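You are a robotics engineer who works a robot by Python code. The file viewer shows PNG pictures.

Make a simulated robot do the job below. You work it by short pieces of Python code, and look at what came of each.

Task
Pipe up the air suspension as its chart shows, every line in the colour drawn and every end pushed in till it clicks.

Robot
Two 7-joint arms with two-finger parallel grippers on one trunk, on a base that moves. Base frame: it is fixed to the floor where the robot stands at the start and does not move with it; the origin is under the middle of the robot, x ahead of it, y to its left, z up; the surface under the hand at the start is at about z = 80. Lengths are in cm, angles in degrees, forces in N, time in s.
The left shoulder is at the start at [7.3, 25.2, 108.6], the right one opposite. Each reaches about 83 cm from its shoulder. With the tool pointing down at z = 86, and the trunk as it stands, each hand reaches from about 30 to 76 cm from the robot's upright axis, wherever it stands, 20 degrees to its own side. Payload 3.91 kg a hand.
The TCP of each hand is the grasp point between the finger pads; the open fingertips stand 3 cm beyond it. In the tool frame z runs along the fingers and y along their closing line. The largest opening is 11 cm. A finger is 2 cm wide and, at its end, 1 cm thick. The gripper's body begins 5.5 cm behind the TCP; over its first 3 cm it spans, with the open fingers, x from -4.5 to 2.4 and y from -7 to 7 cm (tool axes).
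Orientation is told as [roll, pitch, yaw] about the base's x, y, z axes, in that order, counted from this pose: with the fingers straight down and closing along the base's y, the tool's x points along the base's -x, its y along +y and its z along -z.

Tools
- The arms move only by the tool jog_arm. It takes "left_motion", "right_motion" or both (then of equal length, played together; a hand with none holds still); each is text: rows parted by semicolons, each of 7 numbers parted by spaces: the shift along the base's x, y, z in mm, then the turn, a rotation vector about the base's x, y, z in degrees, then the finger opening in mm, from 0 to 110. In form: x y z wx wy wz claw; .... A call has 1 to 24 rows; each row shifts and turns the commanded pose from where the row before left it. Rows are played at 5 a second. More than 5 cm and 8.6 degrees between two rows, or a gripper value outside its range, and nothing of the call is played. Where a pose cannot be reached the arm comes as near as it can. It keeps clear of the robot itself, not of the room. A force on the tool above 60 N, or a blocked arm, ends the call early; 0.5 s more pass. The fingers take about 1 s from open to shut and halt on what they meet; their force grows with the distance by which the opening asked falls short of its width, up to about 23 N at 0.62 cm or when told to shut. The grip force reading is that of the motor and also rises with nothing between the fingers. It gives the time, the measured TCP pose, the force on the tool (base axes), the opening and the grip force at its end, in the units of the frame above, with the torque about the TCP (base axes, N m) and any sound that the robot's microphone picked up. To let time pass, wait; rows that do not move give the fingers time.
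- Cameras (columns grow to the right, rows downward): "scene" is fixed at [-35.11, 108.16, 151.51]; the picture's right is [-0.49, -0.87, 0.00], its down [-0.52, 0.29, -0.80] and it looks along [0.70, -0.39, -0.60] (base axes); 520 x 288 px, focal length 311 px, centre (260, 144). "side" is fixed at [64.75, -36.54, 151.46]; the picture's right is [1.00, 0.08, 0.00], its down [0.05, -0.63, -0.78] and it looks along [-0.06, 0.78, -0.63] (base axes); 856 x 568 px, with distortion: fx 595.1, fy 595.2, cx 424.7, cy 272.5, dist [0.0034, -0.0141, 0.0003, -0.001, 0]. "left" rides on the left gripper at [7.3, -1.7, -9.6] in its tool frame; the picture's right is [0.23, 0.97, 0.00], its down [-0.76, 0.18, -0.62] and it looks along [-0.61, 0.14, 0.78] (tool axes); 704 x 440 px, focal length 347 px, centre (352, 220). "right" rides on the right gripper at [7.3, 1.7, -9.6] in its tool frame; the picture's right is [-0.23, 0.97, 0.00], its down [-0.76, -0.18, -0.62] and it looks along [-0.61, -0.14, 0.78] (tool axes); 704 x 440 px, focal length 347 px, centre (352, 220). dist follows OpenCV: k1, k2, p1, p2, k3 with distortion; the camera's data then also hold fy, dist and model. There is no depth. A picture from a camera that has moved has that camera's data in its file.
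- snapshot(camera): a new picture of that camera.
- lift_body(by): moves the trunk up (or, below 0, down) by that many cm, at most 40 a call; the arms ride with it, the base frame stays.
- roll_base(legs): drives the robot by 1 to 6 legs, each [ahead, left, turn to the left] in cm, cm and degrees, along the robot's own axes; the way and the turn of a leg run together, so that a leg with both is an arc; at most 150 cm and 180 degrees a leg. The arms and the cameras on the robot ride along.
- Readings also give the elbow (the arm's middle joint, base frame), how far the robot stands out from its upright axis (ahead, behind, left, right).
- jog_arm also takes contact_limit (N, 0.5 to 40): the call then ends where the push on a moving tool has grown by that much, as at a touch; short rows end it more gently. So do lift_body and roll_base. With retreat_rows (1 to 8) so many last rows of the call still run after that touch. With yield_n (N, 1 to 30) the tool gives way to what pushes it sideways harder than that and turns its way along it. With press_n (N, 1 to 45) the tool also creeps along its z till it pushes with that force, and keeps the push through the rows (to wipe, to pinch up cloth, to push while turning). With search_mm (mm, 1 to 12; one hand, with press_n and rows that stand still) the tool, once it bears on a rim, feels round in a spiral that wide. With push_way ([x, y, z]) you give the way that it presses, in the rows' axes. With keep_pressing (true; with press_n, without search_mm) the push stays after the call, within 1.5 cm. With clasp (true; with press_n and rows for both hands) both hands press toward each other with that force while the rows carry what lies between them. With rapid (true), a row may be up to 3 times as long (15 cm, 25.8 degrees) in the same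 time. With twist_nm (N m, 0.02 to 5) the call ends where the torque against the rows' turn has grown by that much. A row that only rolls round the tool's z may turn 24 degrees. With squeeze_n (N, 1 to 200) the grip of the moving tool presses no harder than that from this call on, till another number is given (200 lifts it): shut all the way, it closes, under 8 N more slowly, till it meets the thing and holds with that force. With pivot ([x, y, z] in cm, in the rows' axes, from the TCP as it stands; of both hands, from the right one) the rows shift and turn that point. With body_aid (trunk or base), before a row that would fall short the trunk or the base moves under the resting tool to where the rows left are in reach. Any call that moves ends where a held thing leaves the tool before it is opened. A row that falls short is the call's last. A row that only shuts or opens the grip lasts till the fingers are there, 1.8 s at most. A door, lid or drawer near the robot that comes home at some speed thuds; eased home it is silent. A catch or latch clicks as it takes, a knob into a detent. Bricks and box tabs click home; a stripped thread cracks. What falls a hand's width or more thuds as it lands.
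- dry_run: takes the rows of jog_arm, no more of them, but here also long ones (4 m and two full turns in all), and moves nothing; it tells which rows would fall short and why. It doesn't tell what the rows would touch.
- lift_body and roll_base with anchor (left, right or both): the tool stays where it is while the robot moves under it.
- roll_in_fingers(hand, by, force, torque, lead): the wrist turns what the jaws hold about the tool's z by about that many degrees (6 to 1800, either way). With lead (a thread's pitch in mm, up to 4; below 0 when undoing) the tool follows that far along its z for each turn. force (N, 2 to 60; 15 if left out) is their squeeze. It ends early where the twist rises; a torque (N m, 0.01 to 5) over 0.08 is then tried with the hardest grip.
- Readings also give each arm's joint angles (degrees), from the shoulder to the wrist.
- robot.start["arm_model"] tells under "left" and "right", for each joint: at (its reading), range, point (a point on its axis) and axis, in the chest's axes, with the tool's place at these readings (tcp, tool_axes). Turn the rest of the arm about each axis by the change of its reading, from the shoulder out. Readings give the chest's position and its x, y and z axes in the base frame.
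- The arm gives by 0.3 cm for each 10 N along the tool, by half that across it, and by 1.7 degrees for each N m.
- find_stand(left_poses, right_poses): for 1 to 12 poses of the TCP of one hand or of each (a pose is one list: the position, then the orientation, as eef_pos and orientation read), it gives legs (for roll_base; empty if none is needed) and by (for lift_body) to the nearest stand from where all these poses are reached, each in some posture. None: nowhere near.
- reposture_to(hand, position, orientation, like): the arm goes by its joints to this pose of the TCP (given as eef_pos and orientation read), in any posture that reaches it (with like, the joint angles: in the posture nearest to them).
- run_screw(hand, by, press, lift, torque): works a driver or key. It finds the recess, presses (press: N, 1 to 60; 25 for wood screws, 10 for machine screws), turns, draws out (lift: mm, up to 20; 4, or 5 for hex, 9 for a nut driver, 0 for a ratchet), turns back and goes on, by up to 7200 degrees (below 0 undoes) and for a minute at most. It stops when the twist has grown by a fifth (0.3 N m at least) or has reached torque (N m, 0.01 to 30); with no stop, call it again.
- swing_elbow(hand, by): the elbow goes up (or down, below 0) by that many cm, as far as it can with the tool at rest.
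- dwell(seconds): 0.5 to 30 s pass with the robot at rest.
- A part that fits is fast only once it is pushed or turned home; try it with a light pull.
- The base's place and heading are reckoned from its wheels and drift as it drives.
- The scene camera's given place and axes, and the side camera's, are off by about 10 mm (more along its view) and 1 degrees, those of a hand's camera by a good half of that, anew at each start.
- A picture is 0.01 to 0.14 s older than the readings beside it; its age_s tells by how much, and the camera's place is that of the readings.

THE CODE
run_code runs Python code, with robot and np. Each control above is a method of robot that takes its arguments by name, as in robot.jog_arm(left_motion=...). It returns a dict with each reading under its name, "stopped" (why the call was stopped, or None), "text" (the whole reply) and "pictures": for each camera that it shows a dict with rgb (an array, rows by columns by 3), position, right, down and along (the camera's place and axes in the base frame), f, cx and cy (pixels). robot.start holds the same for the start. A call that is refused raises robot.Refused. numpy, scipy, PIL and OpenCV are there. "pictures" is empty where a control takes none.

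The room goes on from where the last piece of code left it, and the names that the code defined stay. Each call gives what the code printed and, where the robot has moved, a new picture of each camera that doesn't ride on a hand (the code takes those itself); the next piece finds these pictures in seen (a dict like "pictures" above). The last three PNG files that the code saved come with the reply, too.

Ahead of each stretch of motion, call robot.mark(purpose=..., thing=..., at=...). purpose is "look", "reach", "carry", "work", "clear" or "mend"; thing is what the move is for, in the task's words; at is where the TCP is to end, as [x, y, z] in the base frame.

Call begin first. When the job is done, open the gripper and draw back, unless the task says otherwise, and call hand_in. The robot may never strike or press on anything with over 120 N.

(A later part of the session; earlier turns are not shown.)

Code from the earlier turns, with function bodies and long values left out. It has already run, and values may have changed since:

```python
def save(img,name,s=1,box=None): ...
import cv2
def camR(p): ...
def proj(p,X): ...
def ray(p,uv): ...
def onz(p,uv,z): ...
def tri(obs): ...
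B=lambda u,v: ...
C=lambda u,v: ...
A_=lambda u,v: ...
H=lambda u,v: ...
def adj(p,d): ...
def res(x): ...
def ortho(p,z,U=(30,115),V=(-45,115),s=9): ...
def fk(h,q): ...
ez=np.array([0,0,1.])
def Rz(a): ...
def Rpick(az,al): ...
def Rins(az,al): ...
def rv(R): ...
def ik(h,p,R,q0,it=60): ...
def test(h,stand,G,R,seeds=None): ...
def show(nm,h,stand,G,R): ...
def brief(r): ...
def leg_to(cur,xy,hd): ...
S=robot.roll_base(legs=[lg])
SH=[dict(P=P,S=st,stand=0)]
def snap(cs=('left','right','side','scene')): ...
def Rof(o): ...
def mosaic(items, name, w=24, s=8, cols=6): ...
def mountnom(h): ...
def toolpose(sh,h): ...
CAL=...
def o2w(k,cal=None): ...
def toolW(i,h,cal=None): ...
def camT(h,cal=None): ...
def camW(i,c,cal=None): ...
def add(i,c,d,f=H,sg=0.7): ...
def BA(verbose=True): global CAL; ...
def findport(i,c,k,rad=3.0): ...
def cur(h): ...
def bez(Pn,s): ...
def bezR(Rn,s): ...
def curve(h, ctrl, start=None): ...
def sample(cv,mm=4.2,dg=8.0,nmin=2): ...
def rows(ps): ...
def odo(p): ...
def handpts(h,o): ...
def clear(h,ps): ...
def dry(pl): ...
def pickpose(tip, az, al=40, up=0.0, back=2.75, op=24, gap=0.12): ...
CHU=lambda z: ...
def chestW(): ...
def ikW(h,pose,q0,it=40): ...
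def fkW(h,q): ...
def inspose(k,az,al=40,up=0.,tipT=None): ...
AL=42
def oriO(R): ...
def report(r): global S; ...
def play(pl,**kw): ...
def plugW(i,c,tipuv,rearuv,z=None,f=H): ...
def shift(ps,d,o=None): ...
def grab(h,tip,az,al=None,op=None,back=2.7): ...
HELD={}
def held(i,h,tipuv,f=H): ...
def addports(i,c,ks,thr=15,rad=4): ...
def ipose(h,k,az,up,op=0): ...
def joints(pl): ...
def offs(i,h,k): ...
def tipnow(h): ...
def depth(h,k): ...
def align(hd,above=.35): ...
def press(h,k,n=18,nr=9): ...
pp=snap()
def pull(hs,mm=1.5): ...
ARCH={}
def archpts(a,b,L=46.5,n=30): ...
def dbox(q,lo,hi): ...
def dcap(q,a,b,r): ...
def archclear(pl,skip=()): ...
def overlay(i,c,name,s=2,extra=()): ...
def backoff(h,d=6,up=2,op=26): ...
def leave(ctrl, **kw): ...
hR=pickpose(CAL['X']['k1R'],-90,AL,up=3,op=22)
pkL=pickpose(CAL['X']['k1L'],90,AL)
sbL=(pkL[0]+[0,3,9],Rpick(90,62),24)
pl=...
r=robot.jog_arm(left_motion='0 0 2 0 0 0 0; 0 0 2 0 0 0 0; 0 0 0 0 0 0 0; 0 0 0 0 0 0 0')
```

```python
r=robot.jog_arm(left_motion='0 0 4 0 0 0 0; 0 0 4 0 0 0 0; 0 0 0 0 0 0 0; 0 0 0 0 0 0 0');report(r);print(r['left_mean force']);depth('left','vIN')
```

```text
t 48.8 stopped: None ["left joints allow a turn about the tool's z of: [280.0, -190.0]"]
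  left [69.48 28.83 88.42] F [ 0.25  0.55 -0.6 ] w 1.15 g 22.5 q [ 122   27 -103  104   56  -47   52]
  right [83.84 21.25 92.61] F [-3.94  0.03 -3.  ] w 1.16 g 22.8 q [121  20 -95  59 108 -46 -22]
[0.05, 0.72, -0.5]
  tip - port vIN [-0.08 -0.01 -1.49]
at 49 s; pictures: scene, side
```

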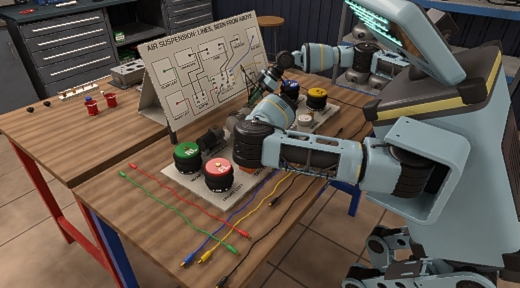

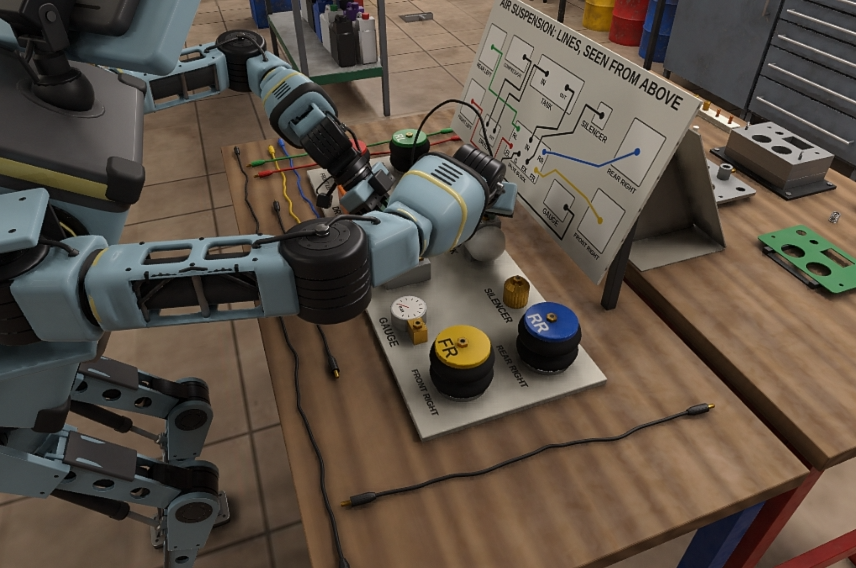

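```python
r=robot.jog_arm(left_motion='0 0 3.5 0 0 0 0; 0 0 0 0 0 0 0; 0 0 0 0 0 0 0');report(r);print(r['left_mean force']);d=depth('left','vIN')
if d[2]<-1.3 and r['left_mean force'][2]<-2:
    pl=leave({'right':[backoff('right',14,4),(hR[0]+[6,-2,16],Rpick(-90,70),24),hR],'left':[backoff('left',14,5),(sbL[0]+[2,0,5],sbL[1],24),sbL]})
    robot.mark(purpose='clear',thing='black line from tank OUT to valve block IN',at=odo(cur('right')[0]))
    play({h:ps[:2] for h,ps in pl.items()})
    robot.mark(purpose='reach',thing='right end of the black line for dryer OUT to tank IN',at=odo(hR[0]-[0,0,3]))
    play({h:ps[1:] for h,ps in pl.items()})
    pp=snap();save(pp['right']['rgb'],'r.png',2);save(pp['left']['rgb'],'l.png',2)
```

```text
t 49.5 stopped: None ["left joints allow a turn about the tool's z of: [280.0, -190.0]"]
  left [69.47 28.73 88.39] F [-1.03 -0.08 -8.3 ] w 1.15 g 23.4 q [ 123   27 -103  104   56  -48   52]
  right [83.85 21.25 92.61] F [-5.45 -0.38 -2.9 ] w 1.16 g 22.9 q [121  20 -95  59 108 -46 -22]
[-0.43, 0.16, -7.41]
  tip - port vIN [-0.12 -0.09 -1.54]
t 51.3 stopped: None ["left joints allow a turn about the tool's z of: [280.0, -190.0]", "right joints allow a turn about the tool's z of: [210.0, -150.0]"]
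  left [69.49 28.72 88.44] F [ 0.11 -0.49  0.1 ] w 2.57 g 0.0 q [ 123   27 -103  104   57  -48   52]
  right [83.87 21.24 92.64] F [-0.42 -0.69 -0.5 ] w 2.55 g 0.1 q [121  20 -95  59 108 -46 -22]
t 54.9 stopped: None ["left joints allow a turn about the tool's z of: [160.0, -180.0]", "right joints allow a turn about the tool's z of: [170.0, -170.0]"]
  left [50.37 56.46 92.19] F [-1.13  0.18  0.2 ] w 2.45 g 0.1 q [ 147   48 -119  132   92  -99  -11]
  right [51.31  6.74 86.  ] F [ 0.36  0.06 -0.5 ] w 2.24 g 0.0 q [ 137   16 -126  117   95 -103    4]
shot 13
at 55 s; pictures: scene, side, r.png, l.png
```

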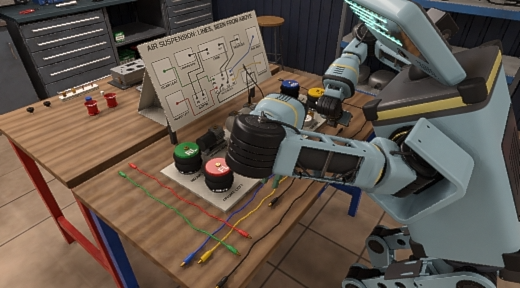

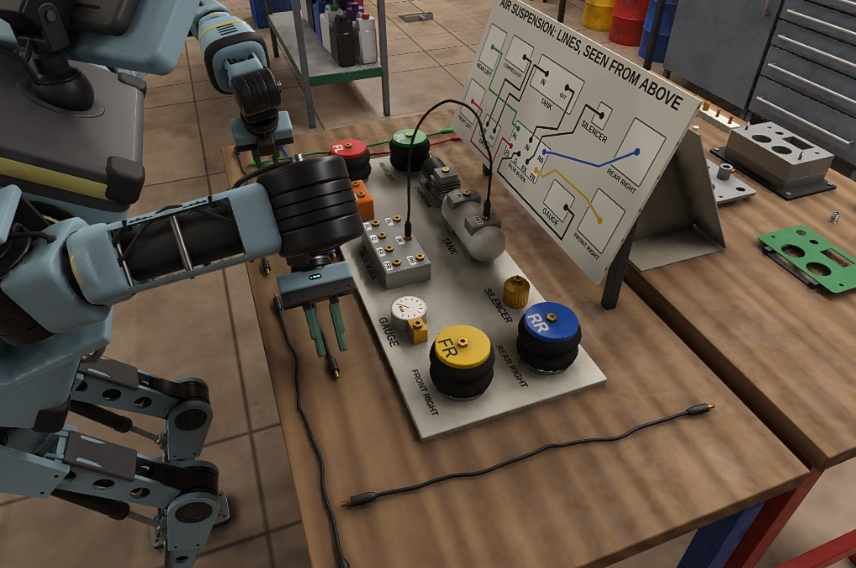

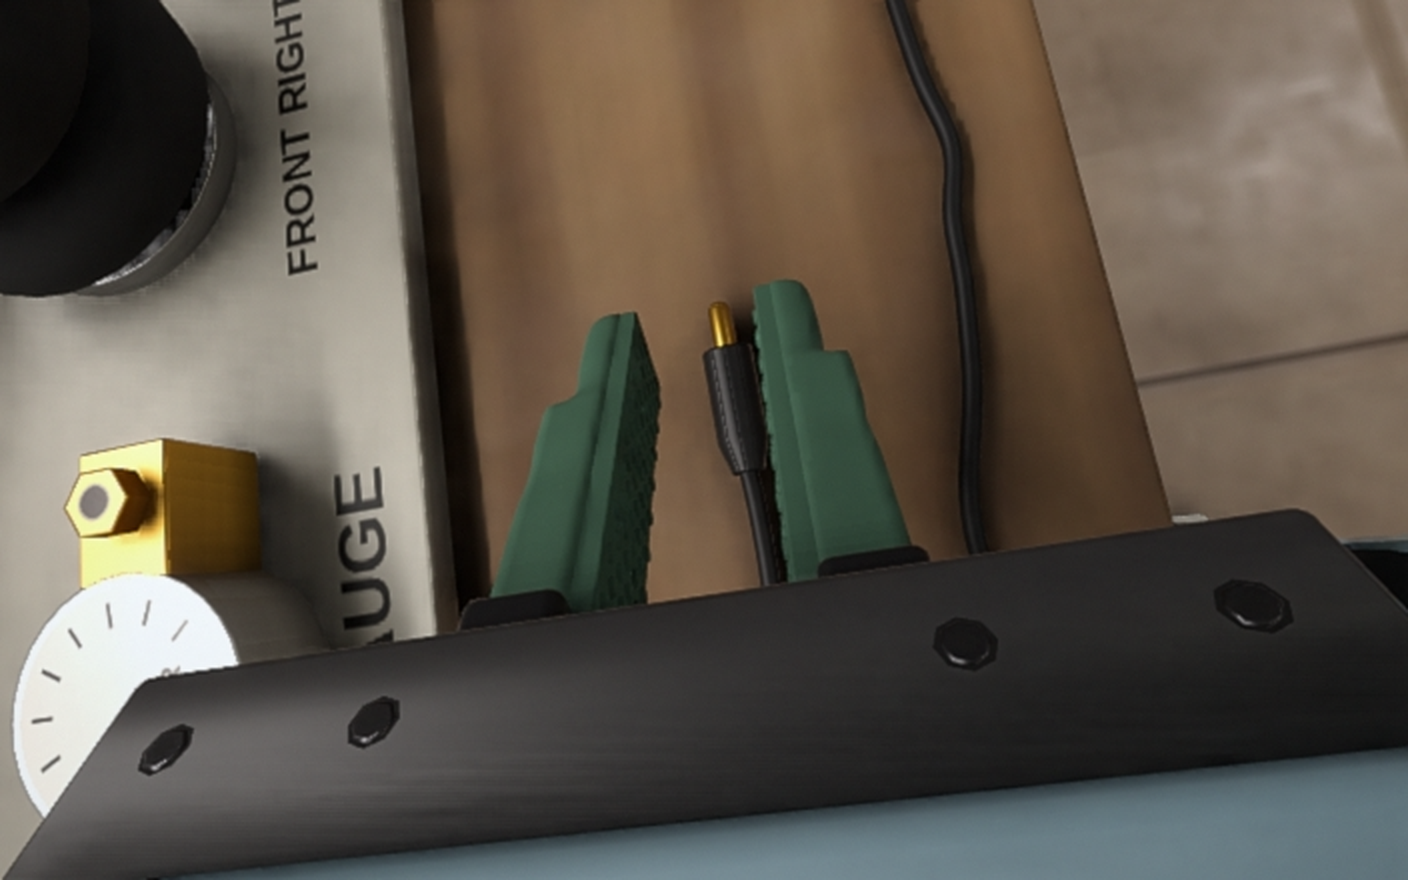

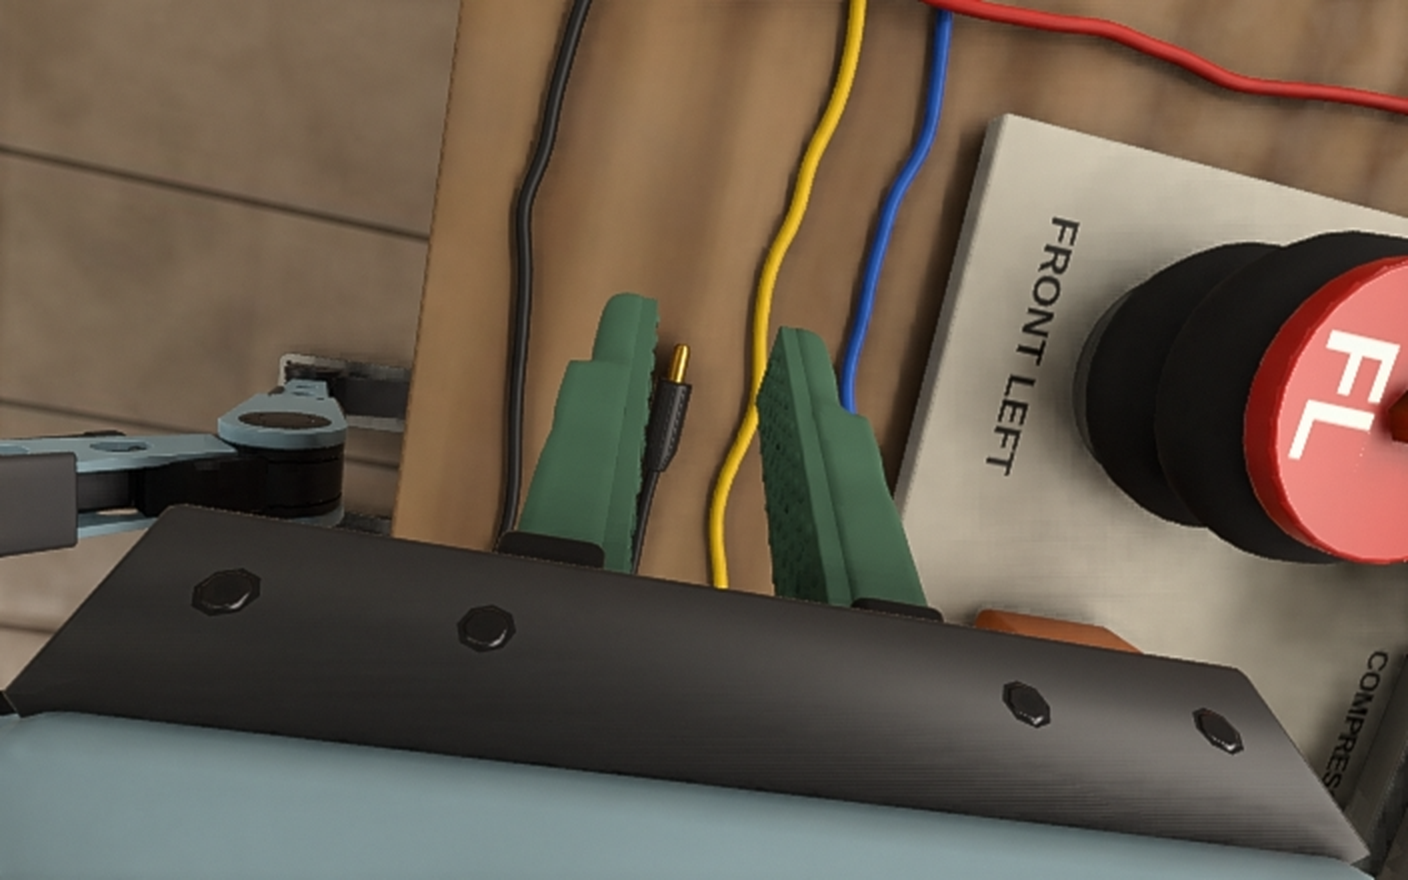

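```python
add(13,'right',dict(k1R=(718,301)));add(13,'left',dict(k1L=(682,344),bFL=(1004,114)));addports(13,'right',['gauge']);BA()
ZT=CAL['X']['k1L'][2]-.6;print(ZT)
tipR,azR=plugW(13,'right',(718,301),(749,472))
grab('right',tipR,azR)
pp=snap(['right','left']);iR=len(SH)-1;save(pp['right']['rgb'],'r.png',2)
c=cur('right');hold=(c[0]+[2,3,9],Rpick(-90,85),0)
hL=pickpose(CAL['X']['k1L'],90,AL,up=3,op=22)
pl=sample({'right':curve('right',[shift(c,[0,.3,5],0),hold]),'left':curve('left',[shift(hL,[0,1,4]),hL])})
r=dry(pl);archclear(pl)
robot.mark(purpose='reach',thing='left end of the black line for dryer OUT to tank IN',at=odo(hL[0]-[0,0,3]))
if 'every row' in r['text'] and S['right_gripper_width']>1.0:
    play(pl);pp=snap();save(pp['left']['rgb'],'l.png',2)
```

```text
13 right gauge score 67 off [-1.  -2.5]
rms 0.53 fg [0.98 2.97 0.1 ]
left [ 0.26 -0.13 -0.58  0.34  0.69  0.21] [0.04 0.02 0.05 0.07 0.11 0.08]
right [ 0.05 -0.2  -0.12 -0.42 -0.27 -0.61] [0.04 0.03 0.05 0.08 0.11 0.07]
stand 0 [ 0. -0.  0. -0.] [0. 0. 0. 0.]
stand 1 [ 0.17  0.86 -0.05  0.11] [0.06 0.06 0.04 0.1 ]
out: []
80.10165429650448
plug [51.17  2.55 80.7 ] len 4.55 az -89.2
t 56.5 stopped: None ["right joints allow a turn about the tool's z of: [170.0, -170.0]"]
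  left [50.39 56.49 92.19] F [ 0.41 -0.07 -0.1 ] w 2.45 g 0.0 q [ 147   48 -119  132   92  -99  -11]
  right [51.14  6.93 82.72] F [0.86 0.93 0.  ] w 1.16 g 23.5 q [ 133   15 -128  116   91 -101    5]
shot 14
right 8 rows {'fing': (-0.0, 'table', 0), 'body': (2.7, 'board', 0), 'cam': (13.5, 'table', 0), 'wrist': (7.4, 'table', 0)}
left 8 rows {'fing': (3.2, 'table', 8), 'body': (5.9, 'board', 8), 'cam': (16.4, 'dryer', 8), 'wrist': (10.6, 'table', 8)}
every row is in reach
right q [132  43 -99 123  95 -89 -11] margin 12 q2max 43 err 0.0 {}
left q [ 137   26 -127  124   89 -105    4] margin 6 q2max 49 err 0.0 {}
t 58.6 stopped: None ["left joints allow a turn about the tool's z of: [170.0, -160.0]", "right joints allow a turn about the tool's z of: [190.0, -160.0]"]
  left [50.03 53.52 85.88] F [ 0.3   0.41 -0.3 ] w 2.22 g 0.0 q [ 136   26 -126  124   89 -106    4]
  right [53.11  9.83 91.88] F [-0.68  0.2   0.4 ] w 1.16 g 23.1 q [ 142   41 -110  123   99  -82  -11]
shot 15
at 59 s; pictures: scene, side, r.png, l.png
```

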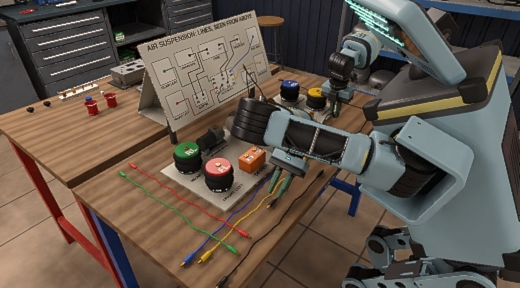

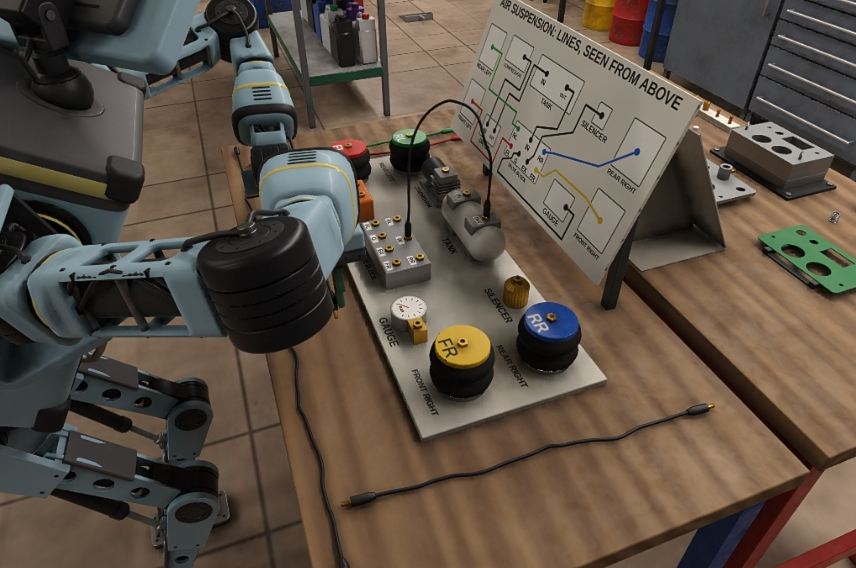

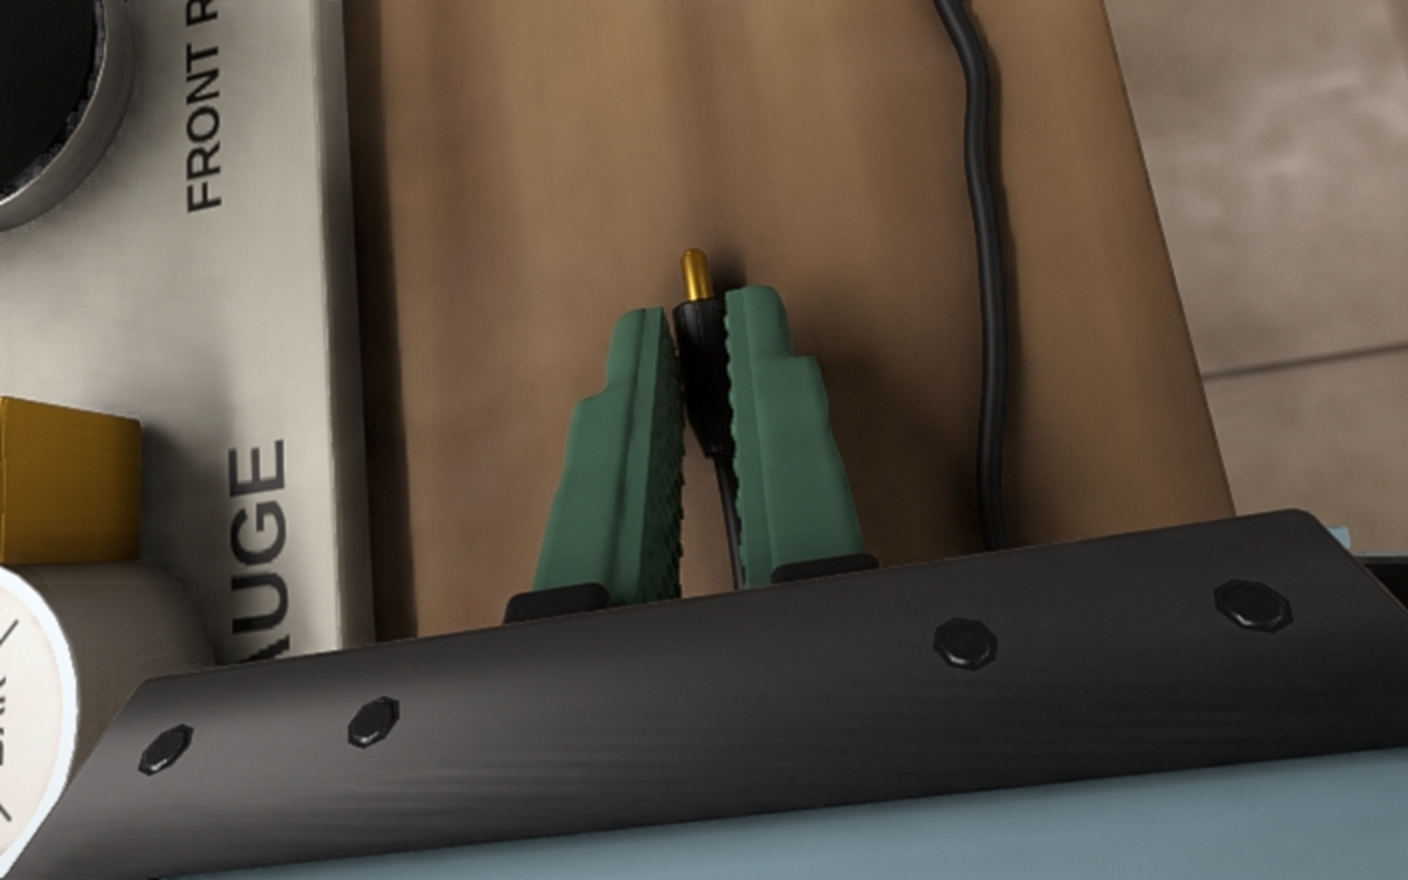

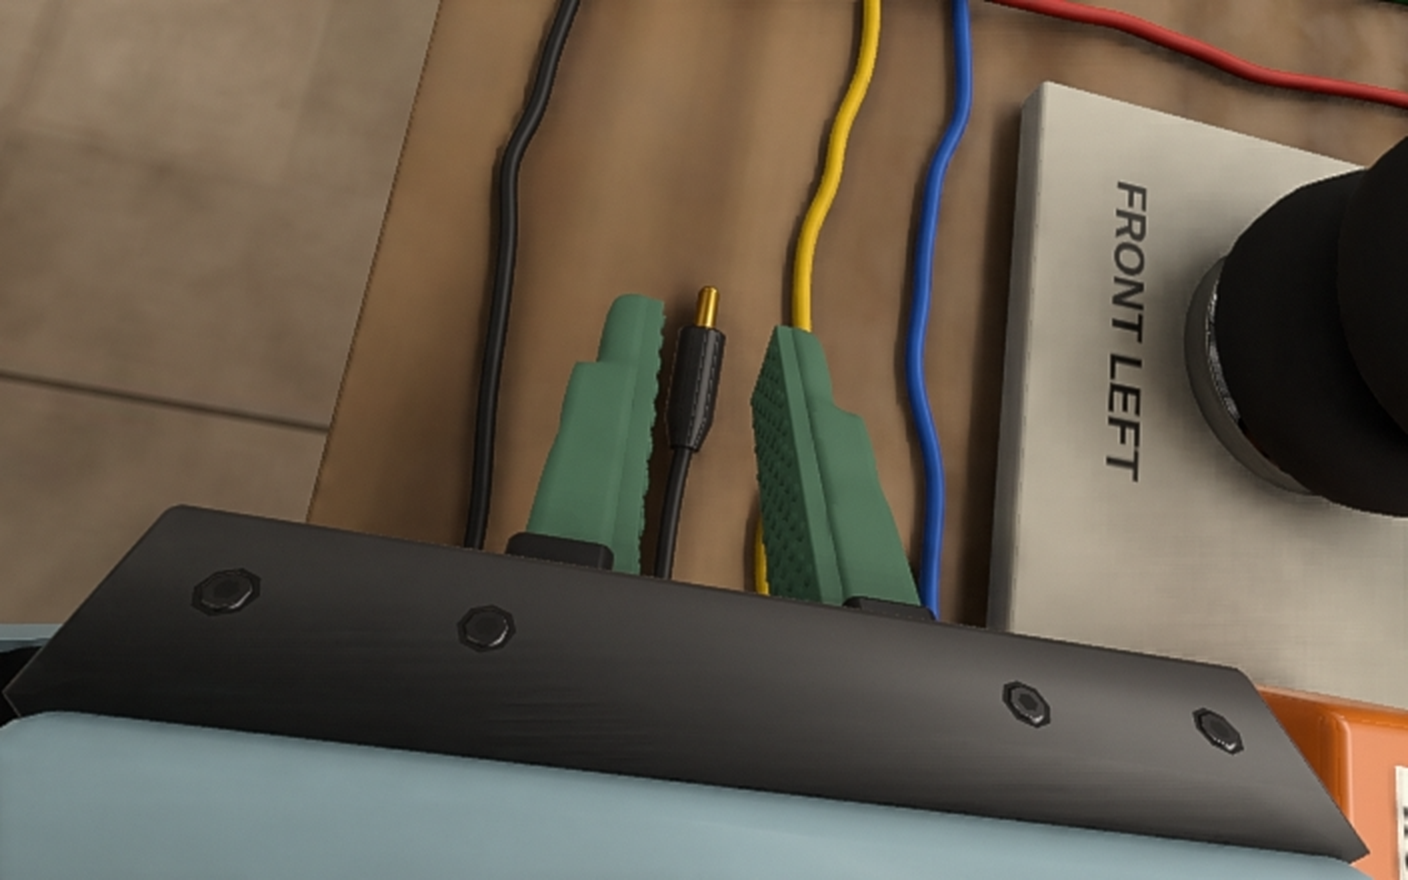

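```python
add(15,'left',dict(bFL=(1046,82)))
tipL,azL=plugW(15,'left',(710,286),(684,450))
grab('left',tipL,azL)
pp=snap(['left']);iL=len(SH)-1;save(pp['left']['rgb'],'l.png',2)
def findtip(i,h):
    rgb=SH[i]['P'][h]['rgb'].astype(float);q=camT(h);dT=np.array([np.sin(np.radians(AL)),0,np.cos(np.radians(AL))])
    c=proj(q,np.array([1.2,0,4.57]))[0];return c
held(14,'right',(692,248))
HELD['left']['tip']=np.array([1.15,-.05,4.57])
cL=cur('left');cR=cur('right')
for aL,aR in [(-65,20),(-75,10),(-55,30)]:
    eR=ipose('right','dOUT',aR,1.8);eL=ipose('left','tIN',aL,1.8)
    pl=sample({'left':curve('left',[(cL[0]+[0,0,16],cL[1],0),(eL[0]+[-4,16,6],eL[1],0),eL]),
           'right':curve('right',[(cR[0]+[0,10,5],cR[1],0),(eR[0]+[-10,-3,8],eR[1],0),eR])},mm=3.6,dg=7)
    dry(pl);archclear(pl);print([round(np.linalg.norm(a[0]-b[0])) for a,b in zip(pl['left'],pl['right'])])
```

```text
plug [50.2  58.58 80.7 ] len 4.56 az 90.2
t 60.1 stopped: None ["left joints allow a turn about the tool's z of: [170.0, -170.0]"]
  left [50.36 54.31 82.95] F [ 0.41 -0.3  -0.3 ] w 1.19 g 23.2 q [ 132   27 -129  122   85 -104    4]
  right [53.12  9.82 91.87] F [ 0.5  -0.12  0.3 ] w 1.16 g 22.6 q [ 142   41 -110  123   99  -82  -11]
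shot 16
held right [1.37 0.03 4.6 ] [ 0.67 -0.    0.74]
left 17 rows {'fing': (0.2, 'table', 0), 'body': (3.2, 'board', 0), 'cam': (7.2, 'comp', 17), 'wrist': (7.6, 'table', 0)}
right 17 rows {'fing': (3.5, 'dryer', 17), 'body': (9.6, 'dryer', 17), 'cam': (12.1, 'dryer', 17), 'wrist': (15.6, 'dryer', 17)}
every row is in reach
left q [114  17 -70  51  97 -64 -36] margin 9 q2max 42 err 0.0 {}
right q [120  -4 -92  90  48 -77  79] margin 19 q2max 42 err 0.0 {}
[45, 44, 41, 37, 34, 31, 28, 26, 24, 23, 21, 20, 20, 20, 20, 21, 21, 22]
left 17 rows {'fing': (0.2, 'table', 0), 'body': (3.2, 'board', 0), 'cam': (6.6, 'comp', 17), 'wrist': (7.6, 'table', 0)}
right 17 rows {'fing': (3.5, 'dryer', 17), 'body': (9.7, 'dryer', 17), 'cam': (12.4, 'dryer', 17), 'wrist': (15.8, 'dryer', 17)}
every row is in reach
left q [115  11 -68  37 103 -72 -54] margin 9 q2max 42 err 0.0 {}
right q [123  -8 -95  86  50 -82  89] margin 15 q2max 42 err 0.0 {}
[45, 44, 41, 37, 34, 31, 28, 26, 24, 23, 21, 20, 20, 20, 20, 21, 22, 22]
left 17 rows {'fing': (0.2, 'table', 0), 'body': (3.2, 'board', 0), 'cam': (8.3, 'comp', 17), 'wrist': (7.6, 'table', 0)}
right 17 rows {'fing': (3.5, 'dryer', 17), 'body': (9.5, 'dryer', 17), 'cam': (11.9, 'valve', 17), 'wrist': (15.5, 'dryer', 17)}
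every row is in reach
left q [114  20 -73  61  89 -59 -18] margin 9 q2max 42 err 0.0 {'A1': (5.8, 'body', 17)}
right q [118   0 -89  93  49 -72  68] margin 21 q2max 42 err 0.0 {}
[45, 44, 41, 37, 34, 31, 28, 26, 24, 23, 21, 20, 19, 19, 19, 20, 21, 21]
at 60 s; pictures: scene, side, l.png
```

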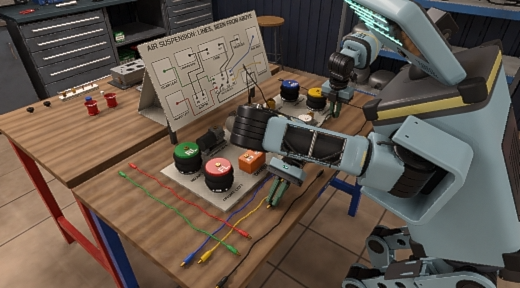

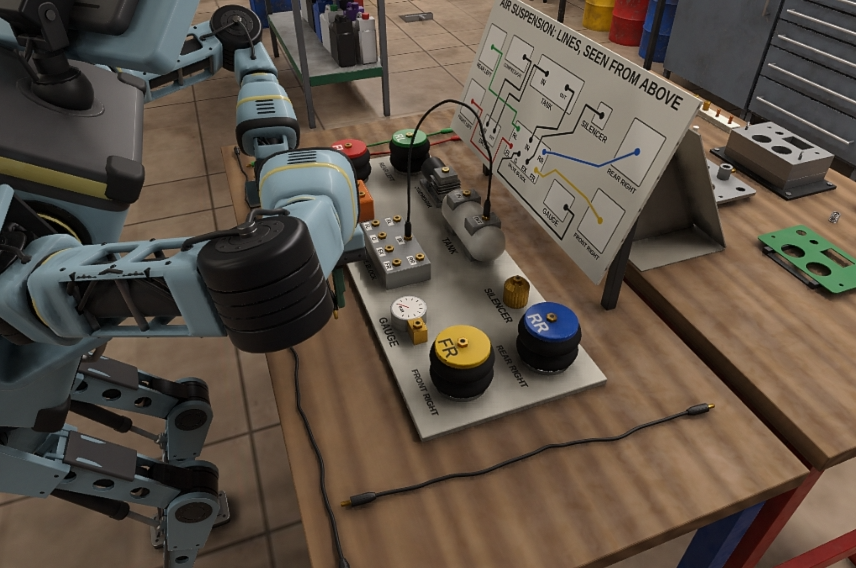

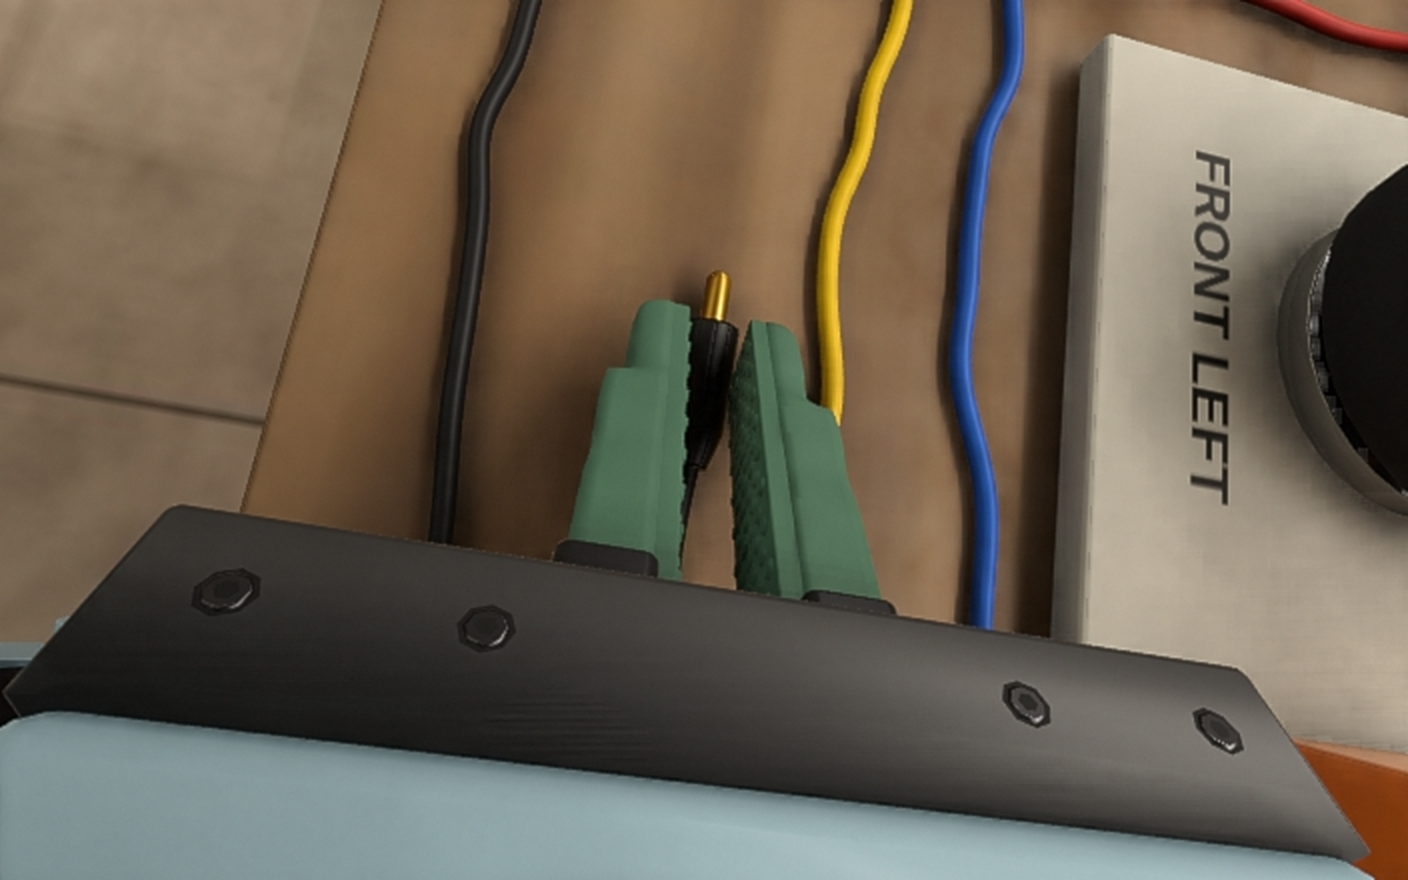

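```python
held(16,'left',(719,270))
def warp(f,g): return lambda s:f(g(s))
eR=ipose('right','dOUT',25,1.8);eL=ipose('left','tIN',-62,1.8)
pl=sample({'left':curve('left',[(cL[0]+[0,0,18],cL[1],0),(eL[0]+[-4,16,7],eL[1],0),eL]),
       'right':warp(curve('right',[(cR[0]+[0,12,5],cR[1],0),(eR[0]+[-10,-4,8],eR[1],0),eR]),lambda s:s**1.25)},mm=3.6,dg=7)
r=dry(pl);archclear(pl);print([round(np.linalg.norm(a[0]-b[0])) for a,b in zip(pl['left'],pl['right'])])
robot.mark(purpose='carry',thing='black line to tank IN and dryer OUT',at=odo(eL[0]))
if 'every row' in r['text']:
    play(pl);pp=snap();save(pp['right']['rgb'],'r.png',2);save(pp['left']['rgb'],'l.png',2)
    i=len(SH)-1;addports(i,'left',['tIN'],rad=7);addports(i,'right',['dOUT','dIN'],rad=7)
```

```text
held left [ 1.17 -0.06  4.67] [ 0.67 -0.    0.74]
left 18 rows {'fing': (0.2, 'table', 0), 'body': (3.2, 'board', 0), 'cam': (7.6, 'comp', 18), 'wrist': (7.6, 'table', 0)}
right 18 rows {'fing': (3.5, 'dryer', 18), 'body': (9.6, 'dryer', 18), 'cam': (12.0, 'dryer', 18), 'wrist': (15.5, 'dryer', 18)}
every row is in reach
left q [114  18 -71  55  95 -63 -30] margin 9 q2max 42 err 0.0 {}
right q [119  -2 -91  92  48 -75  74] margin 21 q2max 42 err 0.0 {}
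[45, 45, 42, 40, 37, 34, 32, 30, 28, 26, 25, 23, 22, 21, 21, 21, 21, 21, 21]
t 64.2 stopped: None ["left joints allow a turn about the tool's z of: [140.0, -220.0]", "right joints allow a turn about the tool's z of: [140.0, -70.0]"]
  left [83.81 33.95 95.82] F [-0.9   0.19  0.4 ] w 1.19 g 23.2 q [122  19 -89  55 111 -55 -32]
  right [64.82 42.89 92.79] F [-1.11 -0.26 -0.4 ] w 1.16 g 22.7 q [ 134   -4 -107   92   59  -61   84]
shot 17
17 left tIN score 47 off [-0.5 -1.3]
17 right dOUT score 104 off [ 3.2 -1.3]
17 right dIN score 103 off [ 0.8 -0.7]
at 64 s; pictures: scene, side, r.png, l.png
```

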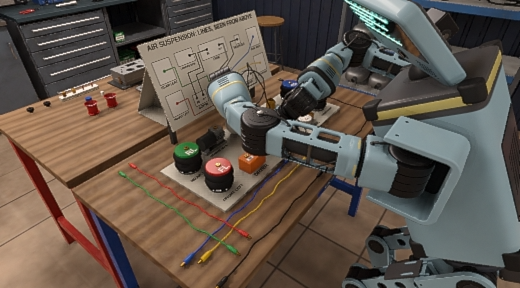

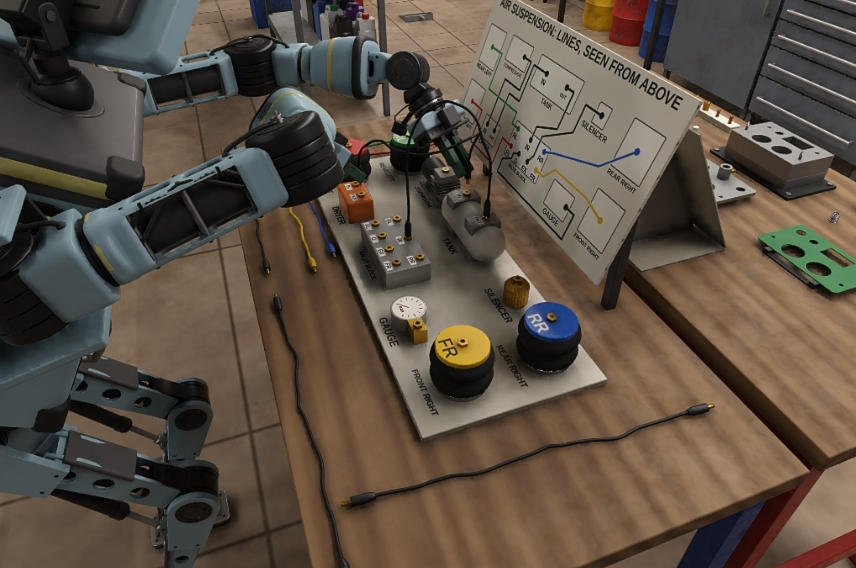

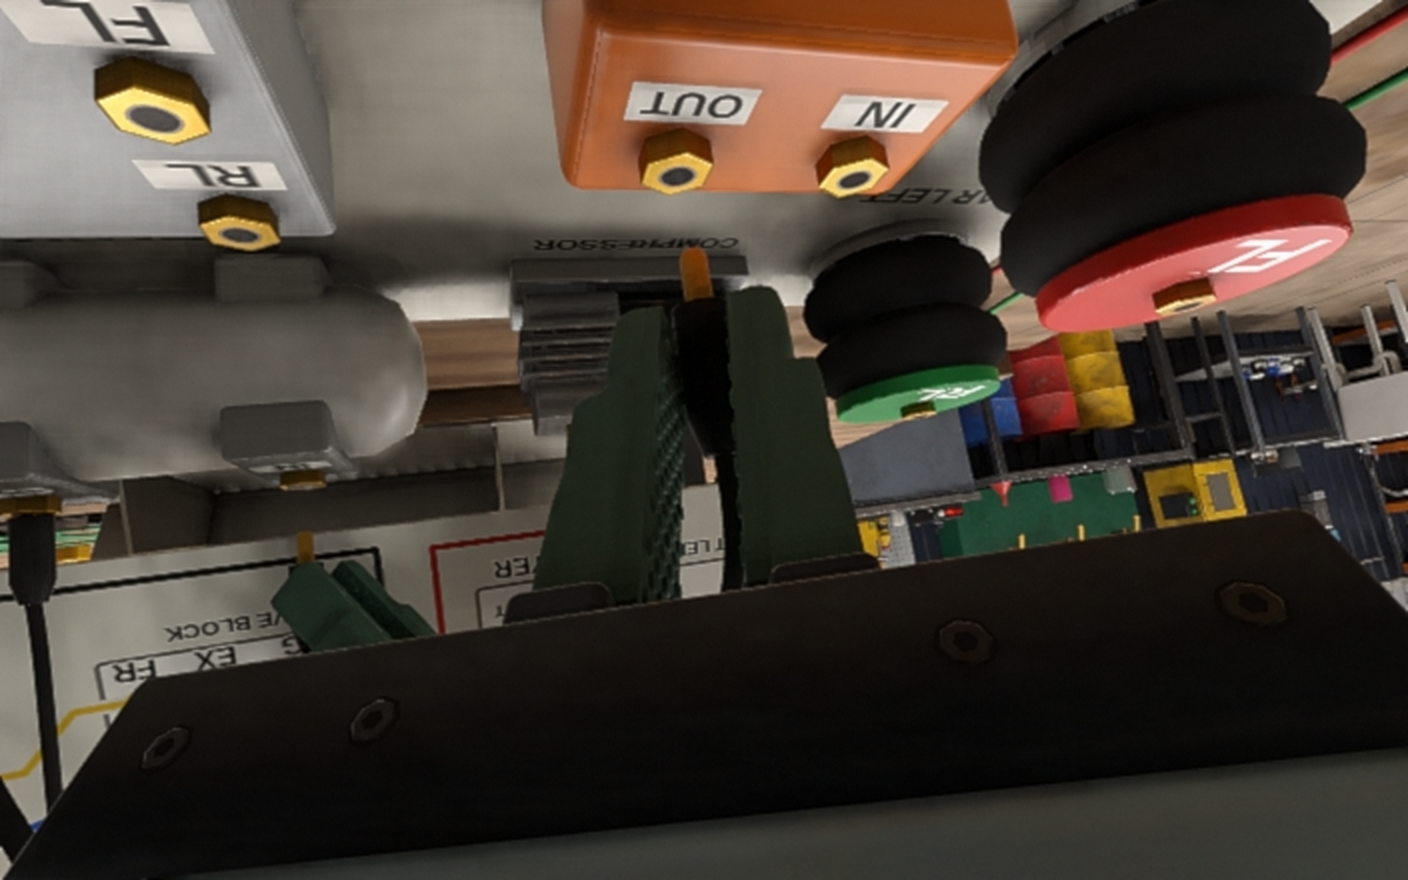

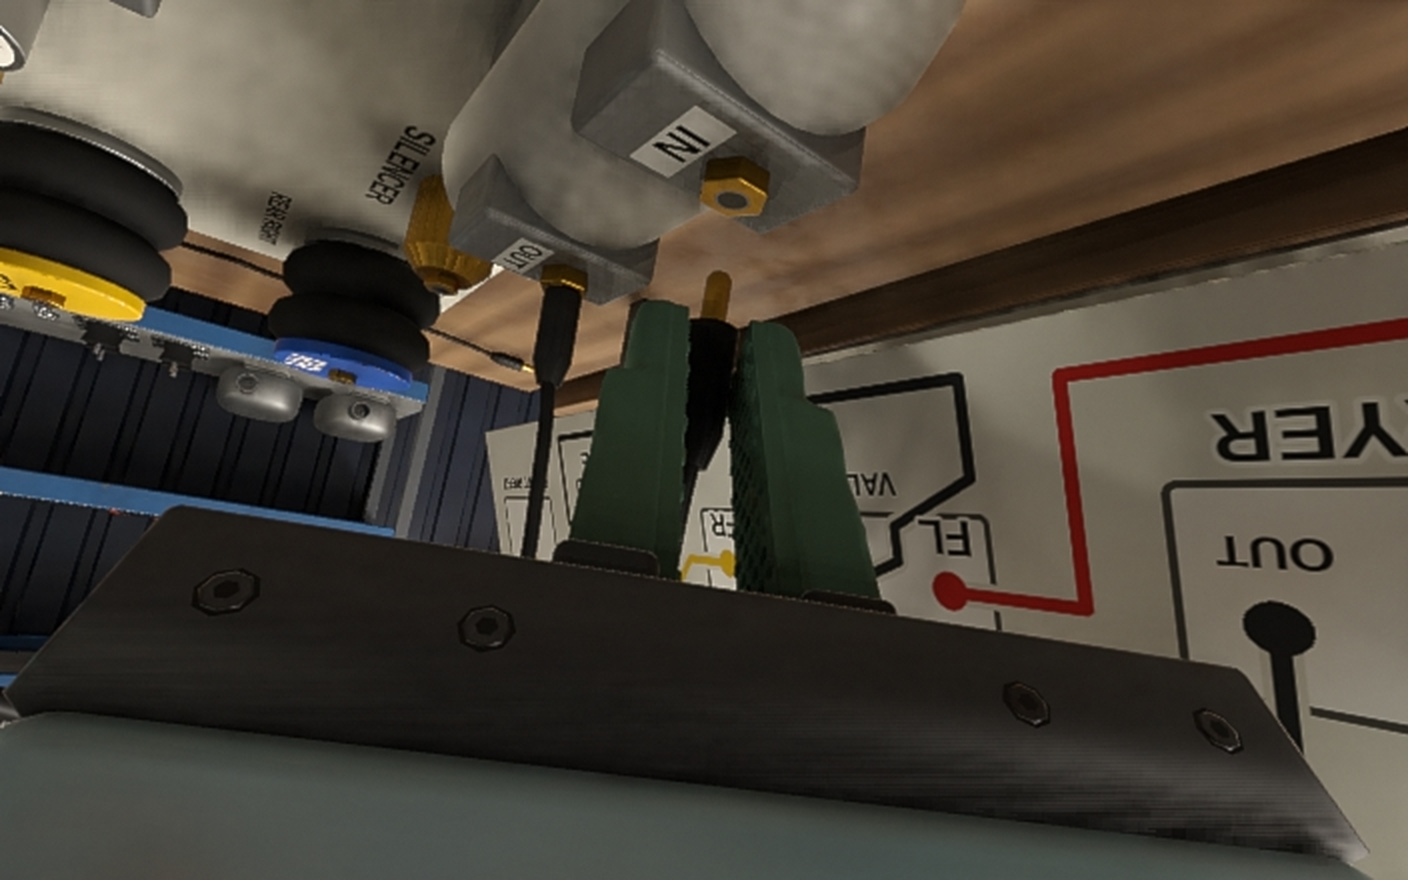

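```python
addports(17,'right',['vFL','vRL'],rad=7);BA()
ZT=CAL['X']['k1L'][2]-.6
held(14,'right',(692,248));held(16,'left',(719,270))
dR=offs(17,'right','dOUT');dL=offs(17,'left','tIN')
p,R=toolW(17,'left');tp=p+R@HELD['left']['tip'];q=camW(17,'right')
mosaic([('tip',q['rgb'],proj(q,tp)[0]+[0,-10],[proj(q,tp)[0],proj(q,CAL['X']['tIN'])[0]])],'a.png',w=70,s=10,cols=1)
save(SH[17]['P']['side']['rgb'],'b.png',6,(320,50,520,250))
save(SH[17]['P']['scene']['rgb'],'c.png',8,(200,50,340,170))
```

```text
17 right vFL score 102 off [ 3.  -1.5]
17 right vRL score 83 off [ 2.3 -1.4]
rms 0.53 fg [0.98 2.95 0.1 ]
left [ 0.25 -0.13 -0.59  0.35  0.72  0.19] [0.03 0.02 0.05 0.07 0.11 0.07]
right [ 0.04 -0.2  -0.14 -0.41 -0.24 -0.63] [0.03 0.03 0.04 0.08 0.1  0.07]
stand 0 [ 0. -0.  0. -0.] [0. 0. 0. 0.]
stand 1 [ 0.15  0.85 -0.05  0.12] [0.06 0.06 0.04 0.09]
out: []
held right [1.37 0.03 4.59] [ 0.67 -0.    0.74]
held left [ 1.17 -0.06  4.66] [ 0.67 -0.    0.74]
right dOUT port [66.64 43.63 86.8 ] seen [66.63 43.64 86.8 ] tip [66.64 43.71 88.47] delta [-0.   -0.08 -1.68] axis [ 0. -0. -1.]
left tIN port [85.02 31.88 89.75] seen [85.02 31.89 89.75] tip [84.93 31.93 91.54] delta [ 0.08 -0.04 -1.79] axis [-0.  0. -1.]
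at 64 s; pictures: a.png, b.png, c.png
```

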